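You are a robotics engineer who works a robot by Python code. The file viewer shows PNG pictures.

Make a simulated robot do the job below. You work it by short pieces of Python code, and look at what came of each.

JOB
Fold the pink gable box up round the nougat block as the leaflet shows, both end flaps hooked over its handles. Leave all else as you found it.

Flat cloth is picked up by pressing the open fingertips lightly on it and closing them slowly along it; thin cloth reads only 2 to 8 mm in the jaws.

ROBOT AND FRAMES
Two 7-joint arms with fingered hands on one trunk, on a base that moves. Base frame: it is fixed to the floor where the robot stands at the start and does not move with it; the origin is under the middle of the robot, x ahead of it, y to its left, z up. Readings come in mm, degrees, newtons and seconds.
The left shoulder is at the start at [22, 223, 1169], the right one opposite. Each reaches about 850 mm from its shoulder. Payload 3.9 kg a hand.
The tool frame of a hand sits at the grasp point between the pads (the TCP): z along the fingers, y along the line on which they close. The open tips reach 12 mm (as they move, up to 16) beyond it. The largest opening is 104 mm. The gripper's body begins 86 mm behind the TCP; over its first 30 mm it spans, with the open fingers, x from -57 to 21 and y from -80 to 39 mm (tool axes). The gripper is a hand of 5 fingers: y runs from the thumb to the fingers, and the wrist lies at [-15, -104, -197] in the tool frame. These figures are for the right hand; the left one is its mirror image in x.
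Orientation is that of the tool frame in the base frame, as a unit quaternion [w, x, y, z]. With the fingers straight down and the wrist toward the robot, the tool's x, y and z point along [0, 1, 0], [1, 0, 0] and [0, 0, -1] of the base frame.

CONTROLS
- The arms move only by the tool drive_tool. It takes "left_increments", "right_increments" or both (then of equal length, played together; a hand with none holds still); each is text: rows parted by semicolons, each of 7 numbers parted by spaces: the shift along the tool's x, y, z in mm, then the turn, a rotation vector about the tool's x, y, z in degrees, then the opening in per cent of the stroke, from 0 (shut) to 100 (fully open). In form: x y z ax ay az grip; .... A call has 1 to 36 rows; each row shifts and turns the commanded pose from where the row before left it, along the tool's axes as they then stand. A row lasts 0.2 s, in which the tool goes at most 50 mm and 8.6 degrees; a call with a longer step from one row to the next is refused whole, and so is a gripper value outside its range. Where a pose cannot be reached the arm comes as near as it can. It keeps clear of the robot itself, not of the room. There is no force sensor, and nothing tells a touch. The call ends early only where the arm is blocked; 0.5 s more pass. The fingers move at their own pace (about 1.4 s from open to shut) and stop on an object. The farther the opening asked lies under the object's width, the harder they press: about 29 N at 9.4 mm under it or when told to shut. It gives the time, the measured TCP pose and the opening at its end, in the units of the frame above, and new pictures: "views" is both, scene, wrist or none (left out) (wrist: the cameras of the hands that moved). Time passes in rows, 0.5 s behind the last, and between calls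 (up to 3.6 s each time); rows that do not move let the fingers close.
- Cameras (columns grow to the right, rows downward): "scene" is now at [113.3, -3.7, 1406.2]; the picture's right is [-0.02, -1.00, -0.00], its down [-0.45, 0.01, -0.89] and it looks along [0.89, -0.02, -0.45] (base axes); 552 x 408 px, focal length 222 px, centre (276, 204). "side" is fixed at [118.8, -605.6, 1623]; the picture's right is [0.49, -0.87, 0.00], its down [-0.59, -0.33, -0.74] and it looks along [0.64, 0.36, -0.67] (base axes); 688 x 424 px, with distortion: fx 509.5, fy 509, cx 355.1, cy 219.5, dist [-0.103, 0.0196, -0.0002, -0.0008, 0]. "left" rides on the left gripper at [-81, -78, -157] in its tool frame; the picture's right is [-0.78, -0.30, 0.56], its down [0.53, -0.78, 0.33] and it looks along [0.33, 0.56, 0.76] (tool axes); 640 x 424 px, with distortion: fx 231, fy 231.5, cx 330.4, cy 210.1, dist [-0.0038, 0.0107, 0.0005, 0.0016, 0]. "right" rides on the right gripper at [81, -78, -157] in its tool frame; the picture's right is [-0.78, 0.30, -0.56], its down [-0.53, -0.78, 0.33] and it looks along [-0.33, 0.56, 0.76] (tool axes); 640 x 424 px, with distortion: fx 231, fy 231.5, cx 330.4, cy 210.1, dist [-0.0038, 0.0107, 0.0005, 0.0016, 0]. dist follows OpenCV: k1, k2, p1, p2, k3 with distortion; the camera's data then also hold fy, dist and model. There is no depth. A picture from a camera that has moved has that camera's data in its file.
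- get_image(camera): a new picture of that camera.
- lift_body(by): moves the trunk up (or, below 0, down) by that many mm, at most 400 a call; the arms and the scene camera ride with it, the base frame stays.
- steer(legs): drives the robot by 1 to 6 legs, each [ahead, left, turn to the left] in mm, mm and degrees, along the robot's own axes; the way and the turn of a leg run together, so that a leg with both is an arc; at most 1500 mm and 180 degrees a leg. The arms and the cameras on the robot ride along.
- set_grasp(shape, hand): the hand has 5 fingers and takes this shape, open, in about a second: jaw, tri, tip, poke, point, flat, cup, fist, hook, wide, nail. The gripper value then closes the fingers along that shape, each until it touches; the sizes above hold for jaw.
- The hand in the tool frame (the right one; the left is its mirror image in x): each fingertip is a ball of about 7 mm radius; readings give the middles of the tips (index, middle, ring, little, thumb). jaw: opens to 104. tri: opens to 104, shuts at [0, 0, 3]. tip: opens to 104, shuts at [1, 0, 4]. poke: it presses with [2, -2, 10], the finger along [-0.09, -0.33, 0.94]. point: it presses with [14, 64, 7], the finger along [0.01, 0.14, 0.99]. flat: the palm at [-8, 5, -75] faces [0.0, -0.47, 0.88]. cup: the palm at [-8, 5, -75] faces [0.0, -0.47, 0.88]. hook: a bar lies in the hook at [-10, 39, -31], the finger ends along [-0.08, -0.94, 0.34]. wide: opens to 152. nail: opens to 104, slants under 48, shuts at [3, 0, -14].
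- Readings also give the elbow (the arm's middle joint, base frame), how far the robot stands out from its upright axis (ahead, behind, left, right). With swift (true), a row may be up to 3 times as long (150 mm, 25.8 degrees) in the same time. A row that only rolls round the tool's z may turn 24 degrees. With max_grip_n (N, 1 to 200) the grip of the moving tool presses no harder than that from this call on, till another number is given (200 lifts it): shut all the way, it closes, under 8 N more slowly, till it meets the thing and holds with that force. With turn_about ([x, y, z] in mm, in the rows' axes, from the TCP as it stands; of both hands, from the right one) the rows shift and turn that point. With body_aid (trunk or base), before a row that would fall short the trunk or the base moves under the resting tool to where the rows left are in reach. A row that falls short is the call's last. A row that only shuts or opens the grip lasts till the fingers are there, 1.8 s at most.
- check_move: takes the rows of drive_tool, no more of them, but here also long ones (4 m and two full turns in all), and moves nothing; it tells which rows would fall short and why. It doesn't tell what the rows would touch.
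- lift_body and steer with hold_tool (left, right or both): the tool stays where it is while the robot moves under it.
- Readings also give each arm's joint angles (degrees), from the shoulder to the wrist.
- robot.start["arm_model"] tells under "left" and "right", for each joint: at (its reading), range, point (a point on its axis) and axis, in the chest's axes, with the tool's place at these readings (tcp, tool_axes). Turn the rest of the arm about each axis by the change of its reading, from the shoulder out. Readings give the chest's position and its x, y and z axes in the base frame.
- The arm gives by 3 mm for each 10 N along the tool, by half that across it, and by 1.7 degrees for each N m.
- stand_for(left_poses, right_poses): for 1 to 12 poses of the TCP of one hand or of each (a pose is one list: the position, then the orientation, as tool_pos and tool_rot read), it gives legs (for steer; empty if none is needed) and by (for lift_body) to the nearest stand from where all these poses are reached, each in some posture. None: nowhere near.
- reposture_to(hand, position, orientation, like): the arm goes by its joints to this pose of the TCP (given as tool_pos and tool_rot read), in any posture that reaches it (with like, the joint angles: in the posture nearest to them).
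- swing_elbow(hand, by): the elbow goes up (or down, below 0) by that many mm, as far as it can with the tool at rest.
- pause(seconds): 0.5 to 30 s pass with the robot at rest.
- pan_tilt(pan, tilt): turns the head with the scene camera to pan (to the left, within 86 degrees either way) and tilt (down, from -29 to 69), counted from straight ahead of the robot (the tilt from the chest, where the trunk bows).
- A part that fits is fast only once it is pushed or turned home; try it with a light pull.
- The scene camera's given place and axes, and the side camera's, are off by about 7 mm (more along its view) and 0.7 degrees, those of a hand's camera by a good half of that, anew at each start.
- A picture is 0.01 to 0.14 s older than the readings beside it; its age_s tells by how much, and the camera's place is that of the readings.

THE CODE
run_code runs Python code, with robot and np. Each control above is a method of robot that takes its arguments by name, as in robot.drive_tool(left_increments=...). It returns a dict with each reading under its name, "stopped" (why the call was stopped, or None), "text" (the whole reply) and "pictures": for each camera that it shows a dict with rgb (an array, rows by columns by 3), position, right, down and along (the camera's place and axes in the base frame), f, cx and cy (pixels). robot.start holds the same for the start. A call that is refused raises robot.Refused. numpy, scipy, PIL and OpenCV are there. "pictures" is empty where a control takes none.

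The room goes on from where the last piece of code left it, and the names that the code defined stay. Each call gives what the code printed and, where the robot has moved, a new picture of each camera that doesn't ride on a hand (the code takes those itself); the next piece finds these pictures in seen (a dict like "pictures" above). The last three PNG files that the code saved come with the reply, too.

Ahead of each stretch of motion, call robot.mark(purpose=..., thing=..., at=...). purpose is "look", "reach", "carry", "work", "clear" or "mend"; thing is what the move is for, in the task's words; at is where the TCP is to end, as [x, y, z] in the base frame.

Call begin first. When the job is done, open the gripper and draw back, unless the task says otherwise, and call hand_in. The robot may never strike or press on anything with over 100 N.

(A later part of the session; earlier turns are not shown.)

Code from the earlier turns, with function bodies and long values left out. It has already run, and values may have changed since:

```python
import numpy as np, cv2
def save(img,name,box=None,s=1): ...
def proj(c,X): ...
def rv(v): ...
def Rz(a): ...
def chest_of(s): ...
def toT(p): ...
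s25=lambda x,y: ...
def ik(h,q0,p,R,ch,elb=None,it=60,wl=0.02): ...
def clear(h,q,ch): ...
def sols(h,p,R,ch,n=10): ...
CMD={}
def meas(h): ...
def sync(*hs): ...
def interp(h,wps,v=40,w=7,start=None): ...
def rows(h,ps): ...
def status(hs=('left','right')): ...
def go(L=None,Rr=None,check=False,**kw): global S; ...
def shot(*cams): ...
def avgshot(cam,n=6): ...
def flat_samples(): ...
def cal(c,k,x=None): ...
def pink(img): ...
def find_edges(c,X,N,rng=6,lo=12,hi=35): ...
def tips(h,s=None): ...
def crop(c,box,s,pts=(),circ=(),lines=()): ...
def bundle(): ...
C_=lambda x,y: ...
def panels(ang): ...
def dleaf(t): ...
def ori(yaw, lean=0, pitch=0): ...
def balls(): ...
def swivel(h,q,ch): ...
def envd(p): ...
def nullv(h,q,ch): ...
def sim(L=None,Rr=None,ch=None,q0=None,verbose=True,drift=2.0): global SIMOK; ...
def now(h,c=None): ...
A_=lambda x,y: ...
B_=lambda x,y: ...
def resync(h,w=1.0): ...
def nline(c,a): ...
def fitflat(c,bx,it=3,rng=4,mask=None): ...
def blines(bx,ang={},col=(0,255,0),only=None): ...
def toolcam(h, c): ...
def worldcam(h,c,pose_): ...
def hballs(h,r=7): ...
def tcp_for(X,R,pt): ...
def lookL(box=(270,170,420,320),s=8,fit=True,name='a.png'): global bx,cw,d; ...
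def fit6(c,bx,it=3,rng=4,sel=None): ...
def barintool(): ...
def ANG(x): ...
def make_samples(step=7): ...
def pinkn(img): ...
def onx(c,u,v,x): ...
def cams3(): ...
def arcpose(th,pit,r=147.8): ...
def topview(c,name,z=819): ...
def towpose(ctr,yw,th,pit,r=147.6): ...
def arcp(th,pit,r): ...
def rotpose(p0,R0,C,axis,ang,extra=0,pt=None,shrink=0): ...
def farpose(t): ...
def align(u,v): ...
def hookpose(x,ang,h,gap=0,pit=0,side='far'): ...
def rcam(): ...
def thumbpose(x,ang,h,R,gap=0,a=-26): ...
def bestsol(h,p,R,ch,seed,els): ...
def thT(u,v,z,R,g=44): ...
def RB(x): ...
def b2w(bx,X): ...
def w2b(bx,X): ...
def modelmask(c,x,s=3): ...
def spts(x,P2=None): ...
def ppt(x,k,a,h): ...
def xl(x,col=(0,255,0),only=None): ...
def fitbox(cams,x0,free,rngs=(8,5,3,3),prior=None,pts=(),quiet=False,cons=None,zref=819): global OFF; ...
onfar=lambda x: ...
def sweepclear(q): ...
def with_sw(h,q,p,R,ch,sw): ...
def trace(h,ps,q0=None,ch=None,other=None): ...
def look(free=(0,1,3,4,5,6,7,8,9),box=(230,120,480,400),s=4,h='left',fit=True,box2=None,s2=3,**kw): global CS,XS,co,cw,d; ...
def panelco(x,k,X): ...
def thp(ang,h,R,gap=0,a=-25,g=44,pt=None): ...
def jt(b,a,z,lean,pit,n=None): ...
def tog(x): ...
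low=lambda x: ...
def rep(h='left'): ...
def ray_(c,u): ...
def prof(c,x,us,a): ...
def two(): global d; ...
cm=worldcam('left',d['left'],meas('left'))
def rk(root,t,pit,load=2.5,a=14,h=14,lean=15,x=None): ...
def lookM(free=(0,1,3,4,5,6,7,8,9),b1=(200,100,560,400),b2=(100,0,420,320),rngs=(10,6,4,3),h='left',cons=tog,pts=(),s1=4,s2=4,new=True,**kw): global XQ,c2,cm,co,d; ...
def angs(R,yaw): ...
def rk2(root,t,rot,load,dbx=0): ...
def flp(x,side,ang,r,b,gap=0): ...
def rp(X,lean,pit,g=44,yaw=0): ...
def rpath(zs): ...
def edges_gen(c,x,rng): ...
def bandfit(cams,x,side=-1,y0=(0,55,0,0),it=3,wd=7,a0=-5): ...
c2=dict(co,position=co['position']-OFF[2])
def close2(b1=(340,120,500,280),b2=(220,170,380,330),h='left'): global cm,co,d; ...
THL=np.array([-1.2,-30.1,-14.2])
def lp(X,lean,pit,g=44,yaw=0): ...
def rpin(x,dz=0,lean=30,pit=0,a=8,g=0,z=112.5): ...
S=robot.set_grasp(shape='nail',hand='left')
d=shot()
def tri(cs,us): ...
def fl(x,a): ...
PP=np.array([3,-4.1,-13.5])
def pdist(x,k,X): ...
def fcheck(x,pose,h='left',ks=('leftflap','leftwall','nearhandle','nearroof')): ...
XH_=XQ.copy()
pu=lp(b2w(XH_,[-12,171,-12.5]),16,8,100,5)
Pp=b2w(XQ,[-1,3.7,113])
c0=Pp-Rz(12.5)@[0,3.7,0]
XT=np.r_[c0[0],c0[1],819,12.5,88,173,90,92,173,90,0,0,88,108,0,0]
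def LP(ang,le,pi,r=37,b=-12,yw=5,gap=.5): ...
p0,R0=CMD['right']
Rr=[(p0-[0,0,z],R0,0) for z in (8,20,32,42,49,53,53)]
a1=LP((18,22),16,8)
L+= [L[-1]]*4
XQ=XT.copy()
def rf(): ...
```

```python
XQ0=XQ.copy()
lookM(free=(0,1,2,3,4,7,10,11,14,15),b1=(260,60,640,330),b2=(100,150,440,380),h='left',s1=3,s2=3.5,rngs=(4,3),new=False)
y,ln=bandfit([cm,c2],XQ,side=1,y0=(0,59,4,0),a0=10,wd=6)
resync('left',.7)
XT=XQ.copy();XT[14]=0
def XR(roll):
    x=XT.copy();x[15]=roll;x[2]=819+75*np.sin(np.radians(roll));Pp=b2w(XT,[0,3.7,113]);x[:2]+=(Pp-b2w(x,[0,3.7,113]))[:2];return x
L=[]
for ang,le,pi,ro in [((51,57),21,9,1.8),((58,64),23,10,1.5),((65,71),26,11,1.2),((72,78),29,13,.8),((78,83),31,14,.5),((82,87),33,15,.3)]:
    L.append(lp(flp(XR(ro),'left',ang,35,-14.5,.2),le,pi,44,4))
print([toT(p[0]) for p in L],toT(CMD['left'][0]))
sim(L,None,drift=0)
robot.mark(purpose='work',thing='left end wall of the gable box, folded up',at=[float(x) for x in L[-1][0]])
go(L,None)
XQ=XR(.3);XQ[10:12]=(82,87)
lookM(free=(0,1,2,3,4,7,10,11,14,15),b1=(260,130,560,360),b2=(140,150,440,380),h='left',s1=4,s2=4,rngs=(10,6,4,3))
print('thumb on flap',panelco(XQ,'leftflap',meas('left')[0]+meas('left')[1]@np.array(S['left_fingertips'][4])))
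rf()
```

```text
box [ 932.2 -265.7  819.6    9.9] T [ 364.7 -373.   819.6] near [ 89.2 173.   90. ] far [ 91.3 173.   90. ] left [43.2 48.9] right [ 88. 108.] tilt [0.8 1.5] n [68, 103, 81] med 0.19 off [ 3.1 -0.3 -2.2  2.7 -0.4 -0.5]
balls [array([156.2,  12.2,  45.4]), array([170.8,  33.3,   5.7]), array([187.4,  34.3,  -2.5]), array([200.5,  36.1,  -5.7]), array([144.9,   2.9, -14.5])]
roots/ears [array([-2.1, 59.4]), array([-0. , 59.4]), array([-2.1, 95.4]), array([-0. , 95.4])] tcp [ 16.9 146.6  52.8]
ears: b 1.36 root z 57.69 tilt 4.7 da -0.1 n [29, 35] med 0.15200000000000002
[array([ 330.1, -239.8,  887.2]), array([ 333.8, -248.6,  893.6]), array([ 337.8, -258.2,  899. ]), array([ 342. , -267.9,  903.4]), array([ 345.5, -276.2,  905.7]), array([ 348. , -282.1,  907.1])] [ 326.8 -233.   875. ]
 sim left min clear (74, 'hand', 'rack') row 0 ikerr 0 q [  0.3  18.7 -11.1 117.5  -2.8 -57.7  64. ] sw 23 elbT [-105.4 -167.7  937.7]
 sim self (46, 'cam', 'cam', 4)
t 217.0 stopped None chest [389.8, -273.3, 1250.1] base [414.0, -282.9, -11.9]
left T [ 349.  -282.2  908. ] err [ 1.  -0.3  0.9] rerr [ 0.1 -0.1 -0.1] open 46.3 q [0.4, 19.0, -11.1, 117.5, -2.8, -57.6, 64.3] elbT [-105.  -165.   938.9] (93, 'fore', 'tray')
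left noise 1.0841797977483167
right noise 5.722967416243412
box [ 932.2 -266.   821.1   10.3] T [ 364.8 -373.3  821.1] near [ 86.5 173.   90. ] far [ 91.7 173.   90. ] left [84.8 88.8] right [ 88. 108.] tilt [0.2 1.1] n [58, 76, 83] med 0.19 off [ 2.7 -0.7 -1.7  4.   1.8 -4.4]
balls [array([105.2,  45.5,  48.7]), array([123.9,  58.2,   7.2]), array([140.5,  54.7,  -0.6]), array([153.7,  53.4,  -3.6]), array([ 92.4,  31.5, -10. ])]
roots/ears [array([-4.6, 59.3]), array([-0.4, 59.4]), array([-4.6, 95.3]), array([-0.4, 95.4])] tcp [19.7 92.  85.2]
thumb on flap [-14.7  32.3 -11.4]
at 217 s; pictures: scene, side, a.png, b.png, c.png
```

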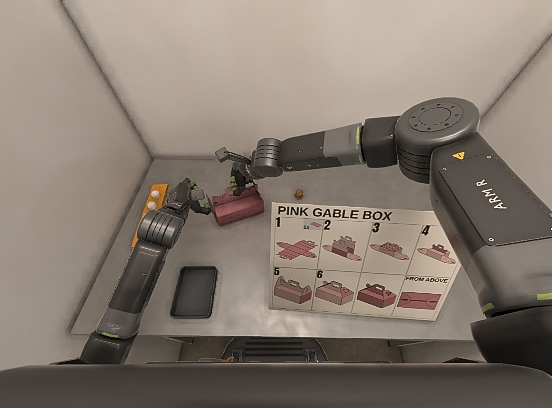

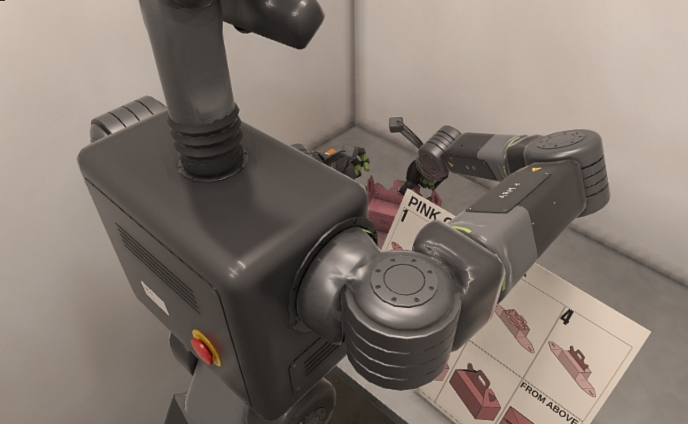

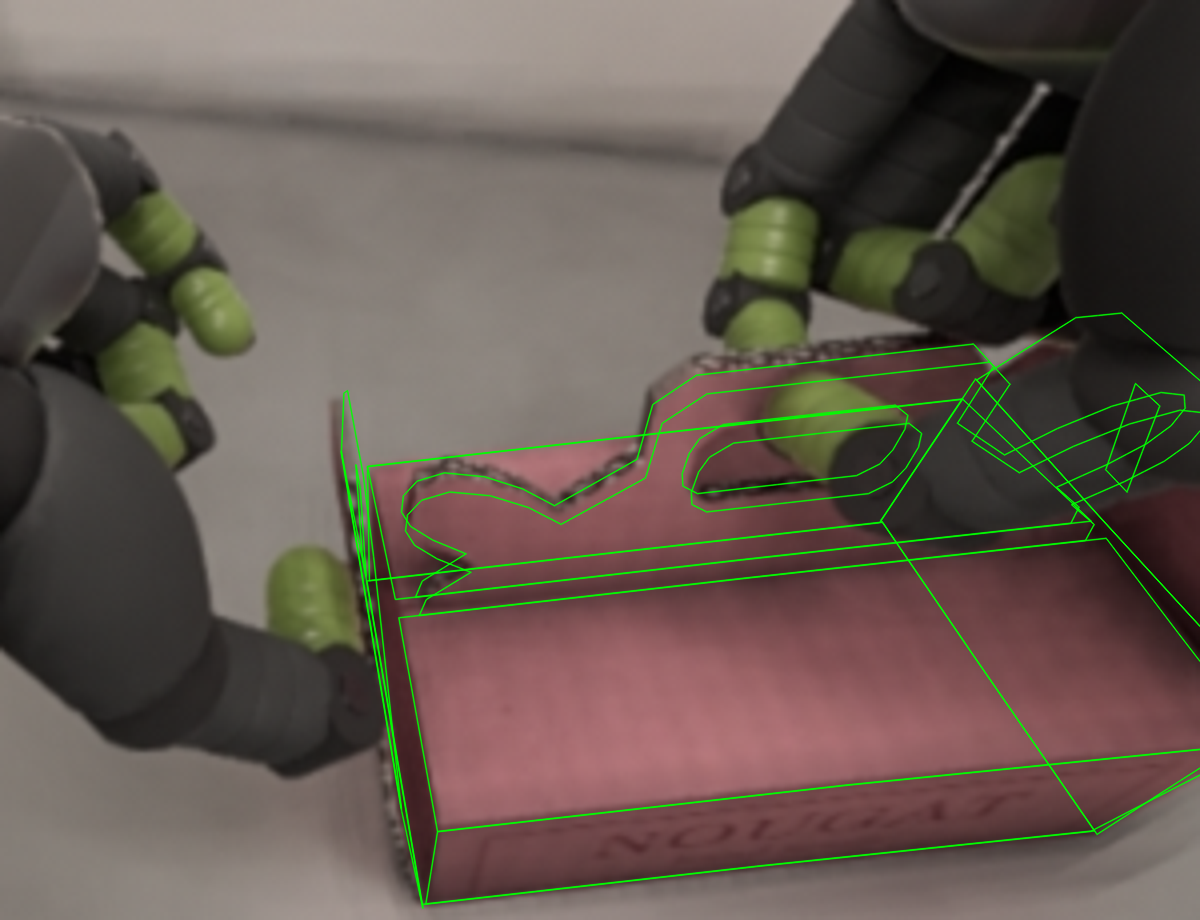

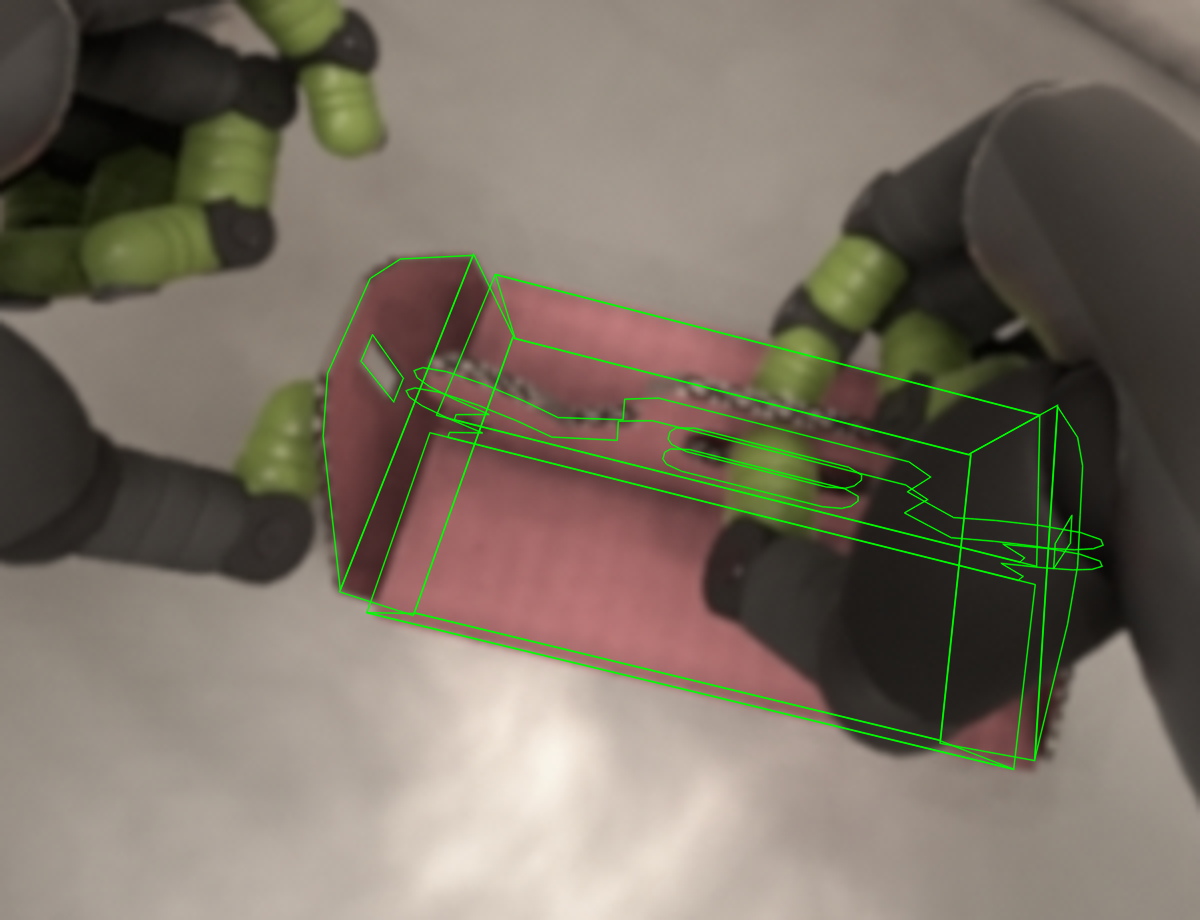

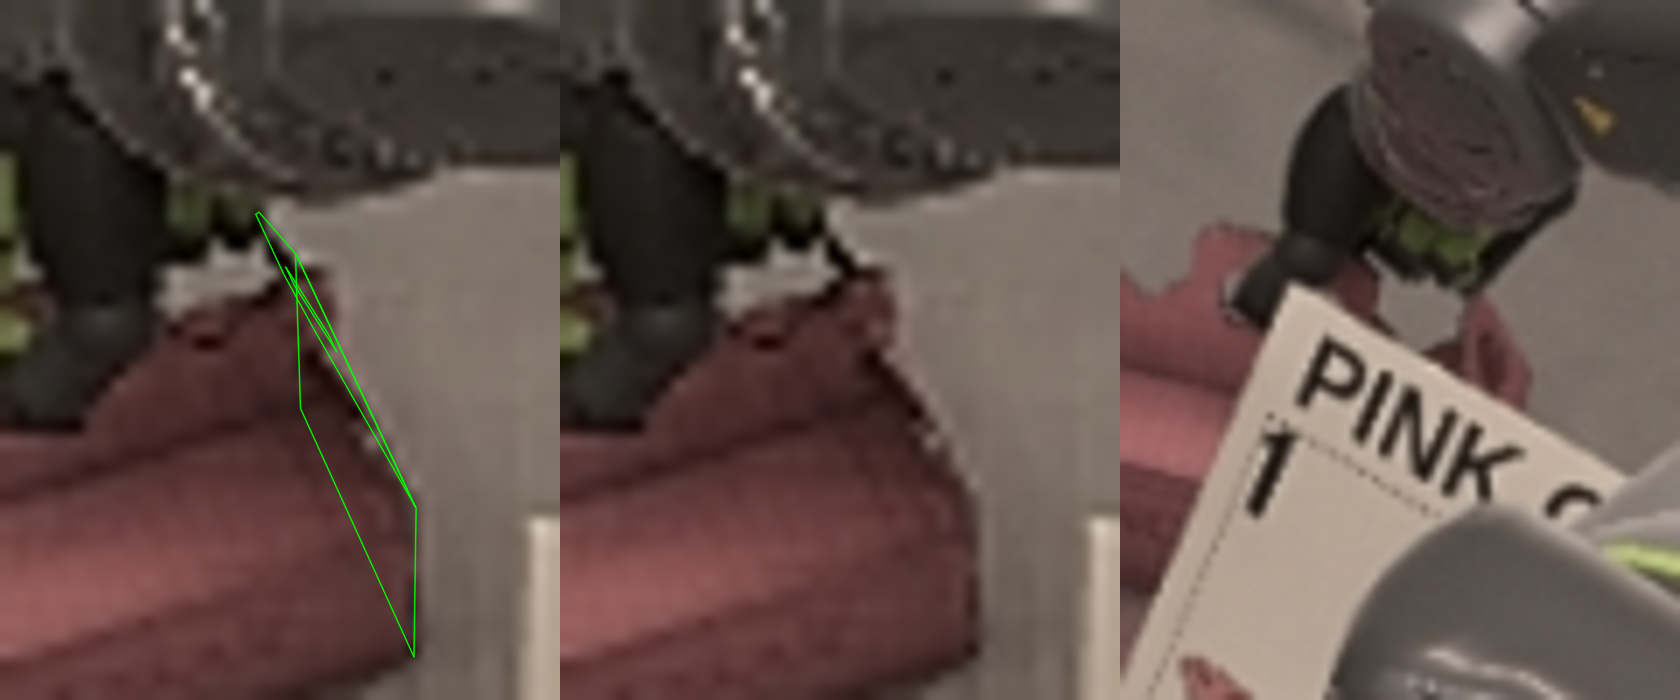

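```python
SKIP={'nearhandle','farhandle'}
XQ[10:12]=(83,86)
for k in range(2):
    lookM(free=(0,1,2,3,4,7,10,11,14,15),b1=(330,210,450,300),b2=(210,200,310,280),h='left',s1=9,s2=11,rngs=(3,3),new=(k==1),cons=lambda x:np.array([(x[4]+x[7]-179)/1.0]))
    y,ln=bandfit([cm,c2],XQ,side=1,y0=(1,58,4,0),a0=10,wd=5)
ln2=blines(XQ,ANG(XQ),(0,255,0),['leftflap'])
save(np.concatenate([crop(cm,(330,210,440,300),8,lines=ln+ln2),crop(cm,(330,210,440,300),8)],1),'a.png')
save(np.concatenate([crop(c2,(210,200,300,280),10,lines=ln+ln2),crop(c2,(210,200,300,280),10)],1),'b.png')
```

```text
box [ 932.3 -266.6  821.6   10.1] T [ 365.  -373.8  821.6] near [ 87.2 173.   90. ] far [ 91.9 173.   90. ] left [84.7 90.7] right [ 88. 108.] tilt [-0.2  0.4] n [51, 69, 30] med 0.12 off [ 2.4 -0.5 -1.3  2.1  0.7  0.7]
balls [array([104.6,  45.9,  48.2]), array([123. ,  59.2,   6.8]), array([139.6,  56. ,  -1.1]), array([152.7,  54.8,  -4.2]), array([ 91.7,  32.1, -10.5])]
roots/ears [array([-4. , 59.4]), array([-0.6, 59.4]), array([-4. , 95.4]), array([-0.6, 95.4])] tcp [19.9 91.5 85.7]
ears: b 3.16 root z 56.27 tilt 5.4 da -2.2 n [26, 36] med 0.11599999999999999
left noise 3.4035946798978065
right noise 1.2675966947664525
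box [ 931.9 -265.7  822.5   10. ] T [ 364.4 -373.1  822.5] near [ 86.9 173.   90. ] far [ 92.4 173.   90. ] left [85.8 89.8] right [ 88. 108.] tilt [0.1 0.5] n [48, 76, 19] med 0.21 off [ 1.3 -0.9 -1.1  2.8  0.3 -1.2]
balls [array([103.8,  45.2,  48.3]), array([122.2,  58.2,   6.7]), array([138.8,  54.9,  -1.1]), array([151.9,  53.7,  -4.2]), array([ 90.9,  31.1, -10.4])]
roots/ears [array([-4.2, 59.4]), array([-1.1, 59.4]), array([-4.2, 95.4]), array([-1.1, 95.4])] tcp [19.8 90.7 84.8]
ears: b 2.66 root z 56.01 tilt 5.4 da -2.7 n [25, 34] med 0.15200000000000002
at 217 s; pictures: a.png, b.png
```

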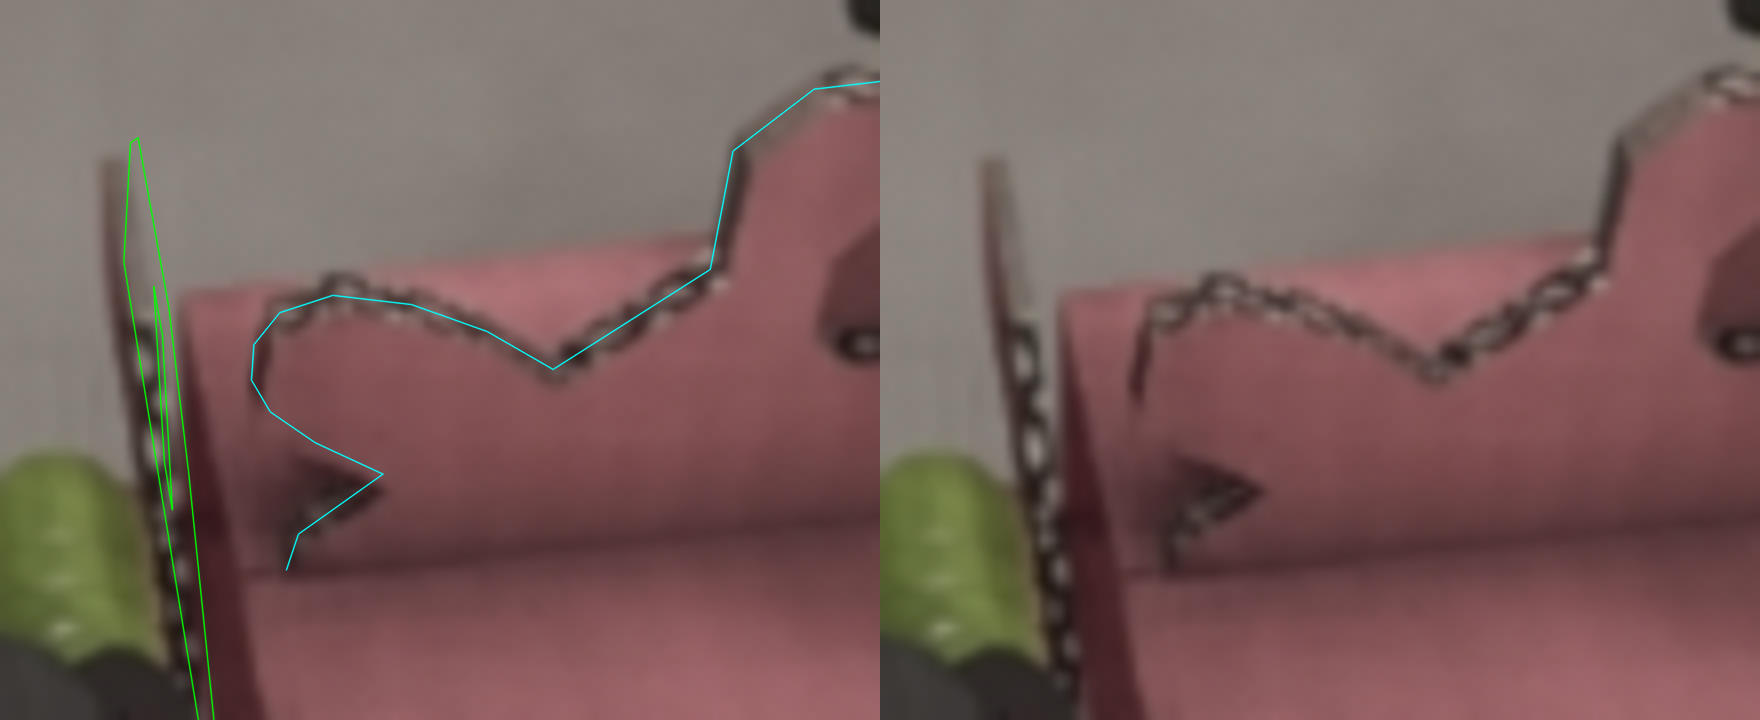

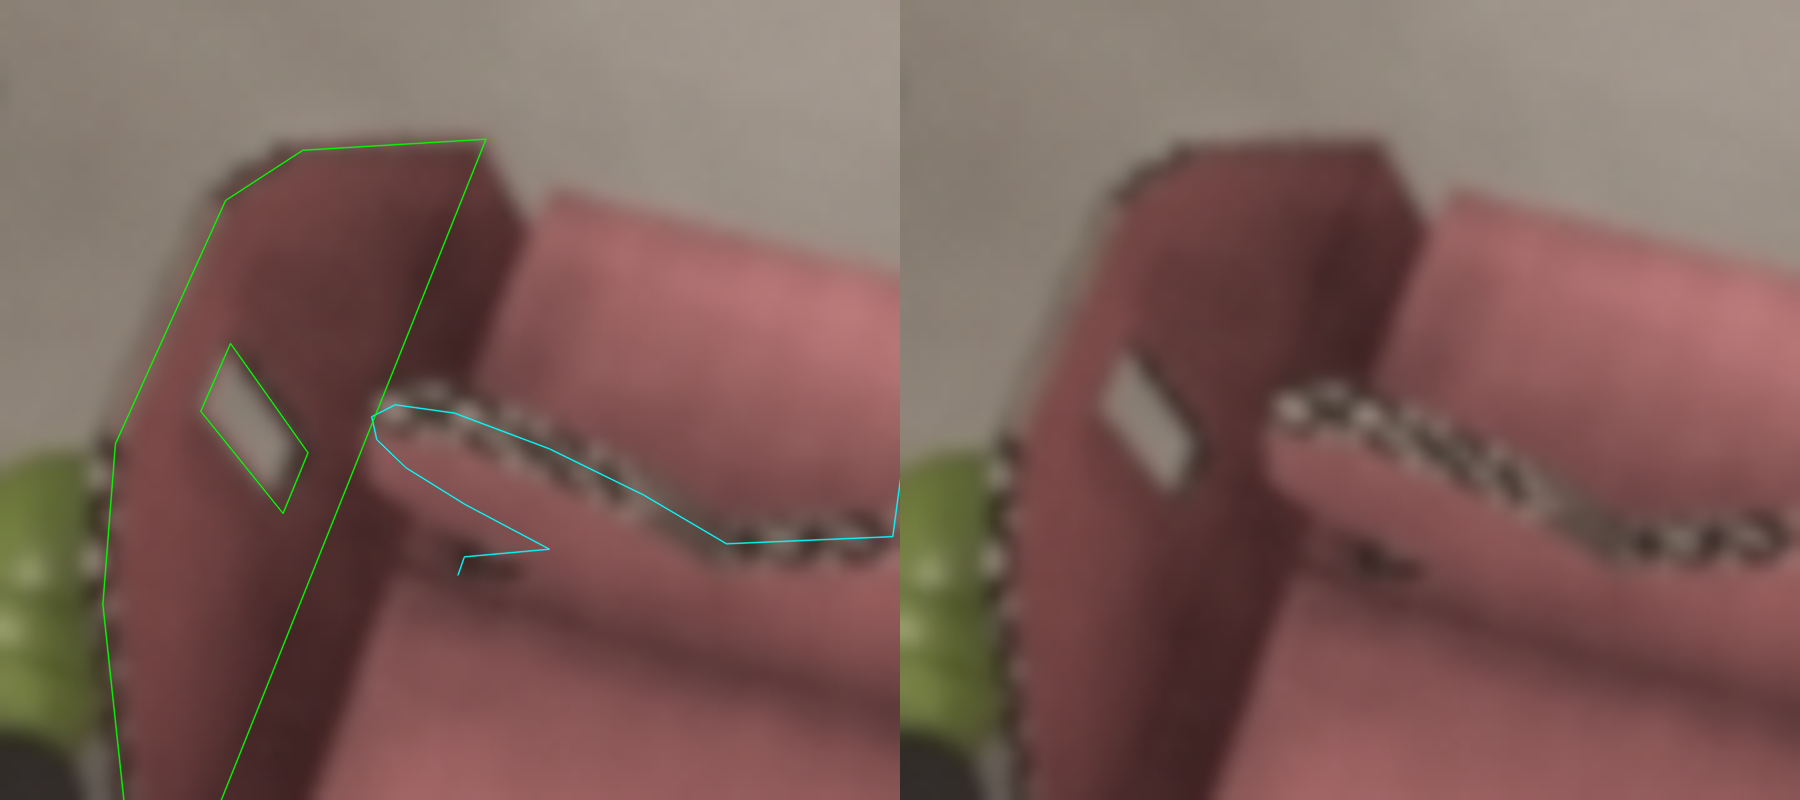

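```python
p0,R0=CMD['right'];PP=np.array([3.7,-4.3,-15]);P0=p0+R0@PP
ax=Rz(XQ[3])@[0,1.,0]
R1=rv(-ax*4)@R0;P1=P0+Rz(XQ[3])@[-2.5,0,-0.3]
Rr=interp('right',[(P1-R1@PP,R1,0,2)]);Rr+=[Rr[-1]]
sim(None,Rr,drift=0)
robot.mark(purpose='work',thing='handles of the gable box, stood upright in line with the left slot',at=[float(x) for x in Rr[-1][0]])
go(None,Rr,max_grip_n=9)
print(S['right_fingertips'])
def lk(new=True,y0=(1,57,3,0)):
    global y
    lookM(free=(0,1,2,3,4,7,10,11,14,15),b1=(330,210,450,300),b2=(210,200,310,280),h='left',s1=9,s2=11,rngs=(4,3,3),new=new,cons=lambda x:np.array([(x[4]+x[7]-179)/1.0]))
    y,ln=bandfit([cm,c2],XQ,side=1,y0=y0,a0=10,wd=5)
    ln2=blines(XQ,ANG(XQ),(0,255,0),['leftflap'])
    save(np.concatenate([crop(cm,(330,210,440,300),8,lines=ln+ln2),crop(cm,(330,210,440,300),8)],1),'a.png')
    save(np.concatenate([crop(c2,(210,200,300,280),10,lines=ln+ln2),crop(c2,(210,200,300,280),10)],1),'b.png')
    rf()
lk()
```

```text
sim right min clear (30, 'wrist', 'leaf') row 1 ikerr 0 q [  88.2    7.8 -116.8   80.2 -122.3   28.7  -88.3] sw 111 elbT [ 201.3 -741.5 1230.5]
 sim self (37, 'cam', 'cam', 1)
t 217.8 stopped None chest [388.6, -273.0, 1249.8] base [414.0, -282.9, -11.9]
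right T [ 366.3 -370.   918.4] err [-0.7 -0.5  1.4] rerr [-0.   0.4  0.1] open 0.2 q [89.2, 7.3, -117.7, 80.1, -120.7, 28.3, -88.6] elbT [ 199.9 -738.7 1230.9] (30, 'wrist', 'leaf')
[[4.0, 2.7, -13.6], [-9.3, -2.0, -59.1], [-25.3, -4.5, -65.8], [-36.8, -4.5, -70.6], [3.3, -12.0, -15.3]]
left noise 1.7226194125632248
right noise 5.729037887199184
box [ 932.2 -267.7  820.5   10. ] T [ 365.1 -375.   820.5] near [ 86.6 173.   90. ] far [ 91.2 173.   90. ] left [84.3 88.8] right [ 88. 108.] tilt [-0.7  0.1] n [57, 67, 89] med 0.17 off [ 2.8 -0.3 -1.   2.4  1.6 -1.7]
balls [array([105.4,  47.2,  49.7]), array([123.7,  60.8,   8.3]), array([140.2,  57.8,   0.4]), array([153.4,  56.7,  -2.7]), array([92.5, 33.8, -9.1])]
roots/ears [array([-4.5, 59.3]), array([ 0.1, 59.4]), array([-4.5, 95.3]), array([ 0.1, 95.4])] tcp [20.6 92.4 87.1]
ears: b 1.55 root z 58.13 tilt 4.9 da -1.5 n [29, 36] med 0.168
at 218 s; pictures: scene, side, a.png, b.png, c.png
```

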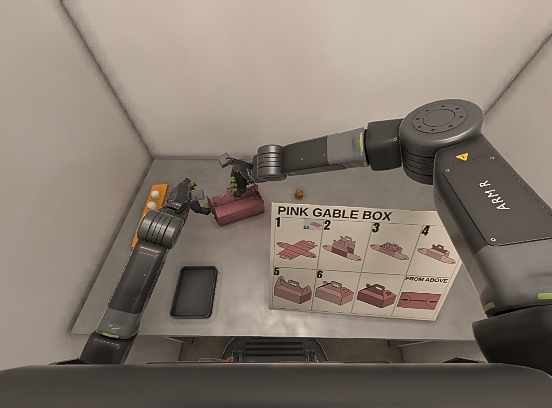

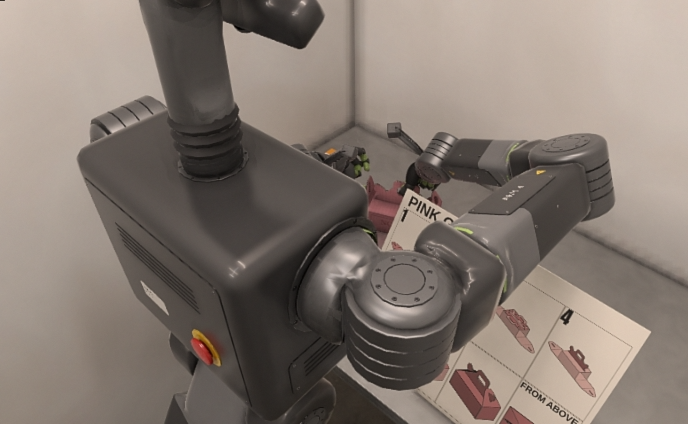

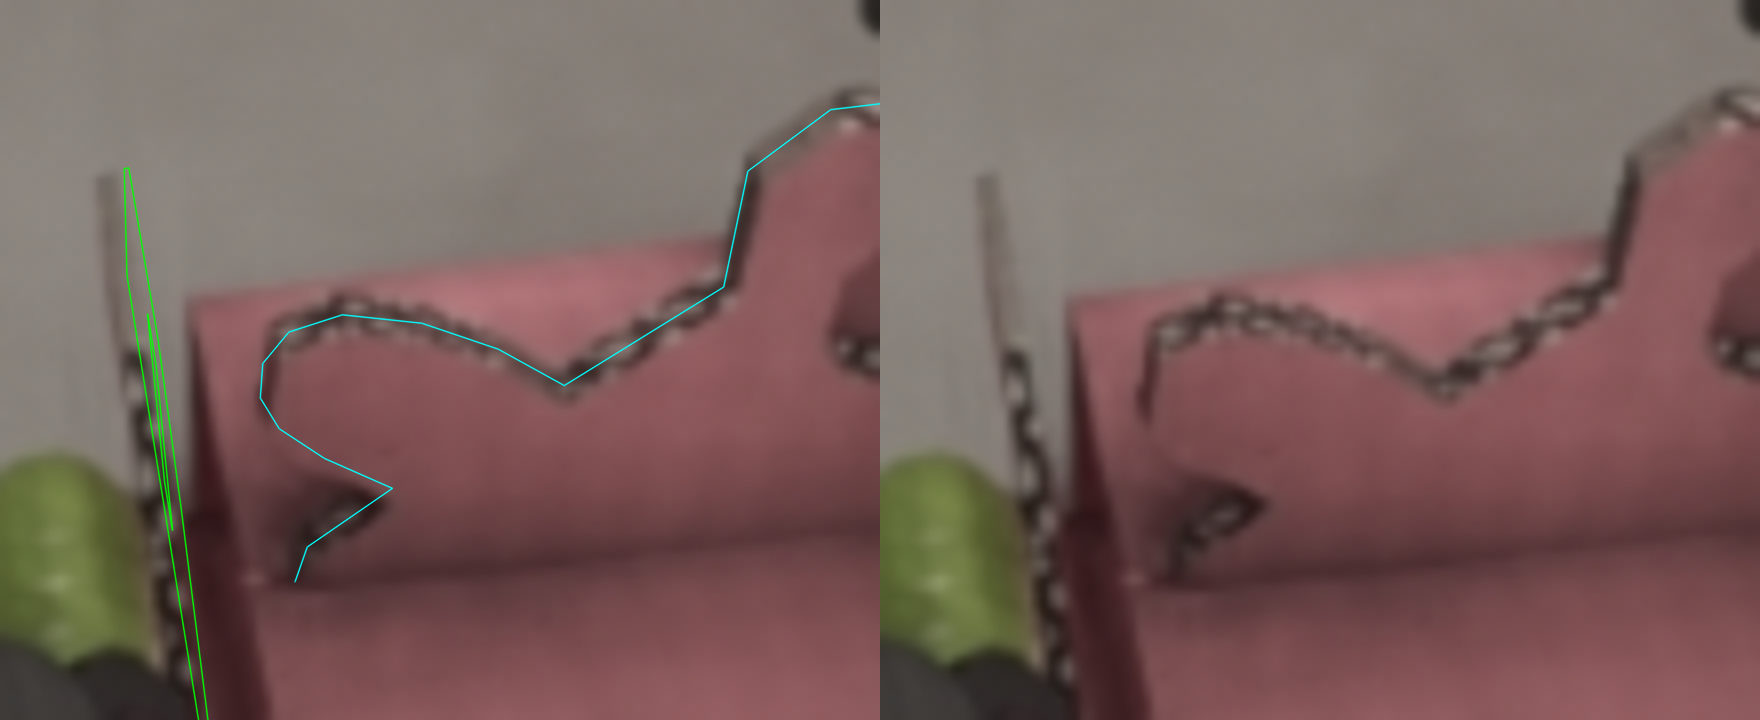

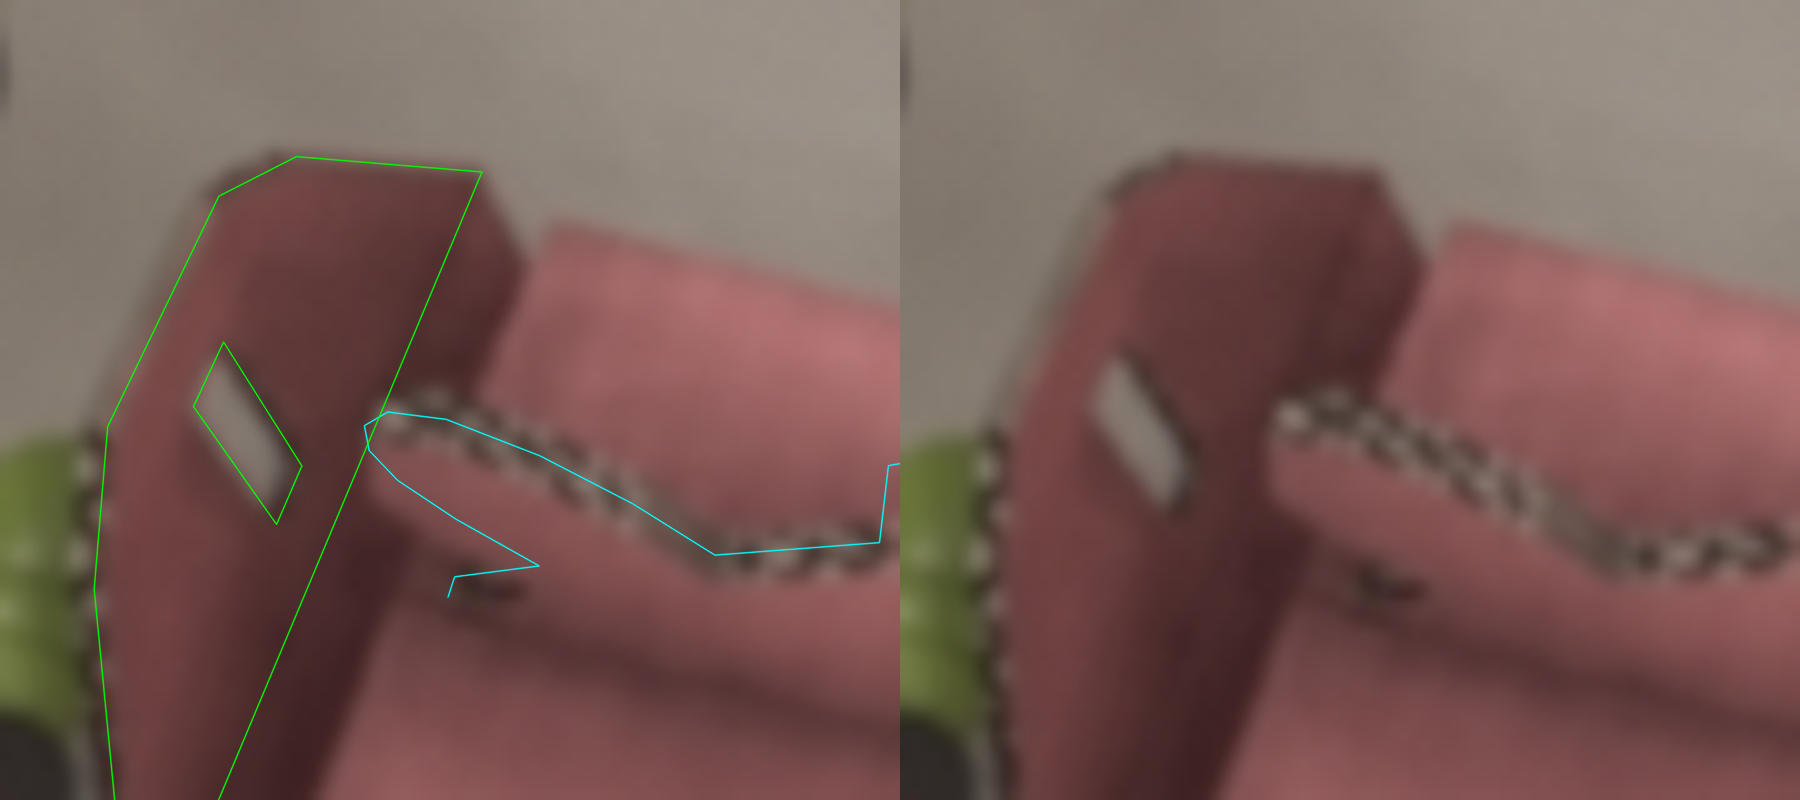

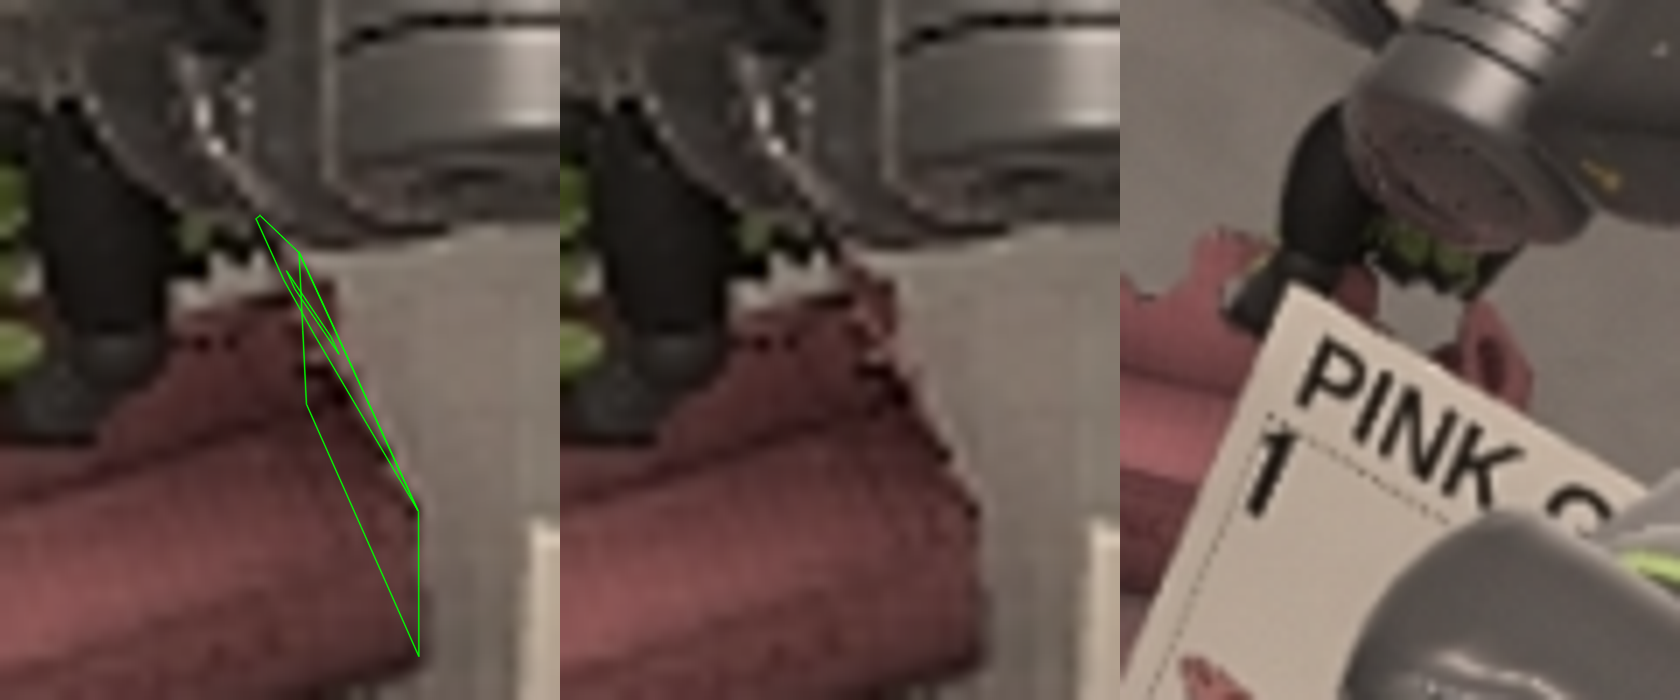

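```python
XT=XQ.copy();XT[14:16]=0;XT[2]=820
th=meas('left')[0]+meas('left')[1]@THL
print(panelco(XQ,'leftflap',th),w2b(XT,th),w2b(XT,CMD['left'][0]+CMD['left'][1]@THL))
L=[lp(flp(XT,'left',ang,35,-14.5,.5),le,pi,44,4) for ang,le,pi in [((86,90),34,16),((89,94),35,17),((90,99),36,18),((90,104),36,18)]]
print([w2b(XT,p+R@THL) for p,R,g in L])
sim(L,None,drift=0)
robot.mark(purpose='work',thing='left end flap, slot onto the handle ears',at=[float(x) for x in L[-1][0]])
go(L,None,max_grip_n=30)
print(S['left_fingertips'],S['right_fingertips'])
XQ[10:12]=(89.5,102)
lk()
print('thumb on flap',panelco(XQ,'leftflap',meas('left')[0]+meas('left')[1]@np.array(S['left_fingertips'][4])))
```

```text
[-12.1  34.6 -10.7] [-13.3  92.2  93.6] [-14.   92.5  92.7]
[array([-14.5,  87.7,  93.8]), array([-14.5,  82.2,  94.4]), array([-14.5,  78. ,  94.8]), array([-14.5,  74.9,  94.9])]
 sim left min clear (83, 'fore', 'tray') row 3 ikerr 0 q [ -0.3  14.8 -11.8 116.5  -8.7 -54.1  66.8] sw 18 elbT [-109.9 -189.9  931.5]
 sim self (32, 'cam', 'cam', 3)
t 218.9 stopped None chest [388.6, -273.1, 1249.8] base [414.0, -282.9, -11.9]
left T [ 355.5 -296.8  910.9] err [1.7 0.7 0.1] rerr [ 0.2  0.  -0.2] open 45.9 q [-0.2, 15.0, -11.7, 116.7, -8.2, -54.3, 66.4] elbT [-108.6 -189.8  931.5] (83, 'fore', 'tray')
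[[-1.2, 30.2, -15.4], [9.2, -2.8, -47.6], [25.2, -7.6, -55.8], [37.0, -8.1, -62.5], [0.2, -31.1, -15.1]] [[4.0, 2.7, -13.6], [-9.3, -2.0, -59.1], [-25.3, -4.5, -65.8], [-36.8, -4.5, -70.6], [1.9, -12.5, -15.6]]
left noise 1.307273574026245
right noise 1.1468652320856985
box [ 931.3 -267.6  822.    10.5] T [ 364.3 -375.1  822. ] near [ 88. 173.  90.] far [ 92.4 173.   90. ] left [ 91.5 100.9] right [ 88. 108.] tilt [-2.3  0. ] n [57, 68, 67] med 0.13 off [ 3.8 -1.7 -2.1  3.5  2.9  1.9]
balls [array([90.2, 47.8, 52.3]), array([108.1,  60. ,  10.3]), array([124.3,  56. ,   2.1]), array([137.4,  54.3,  -1.3]), array([76.7, 33.7, -5.8])]
roots/ears [array([-3.2, 59.4]), array([-1. , 59.4]), array([-3.2, 95.4]), array([-1. , 95.4])] tcp [25.2 75.7 88. ]
ears: b 3.66 root z 56.67 tilt 4.8 da -2.5 n [26, 34] med 0.24
thumb on flap [-8.9 33.  -9.5]
at 219 s; pictures: scene, side, a.png, b.png, c.png
```

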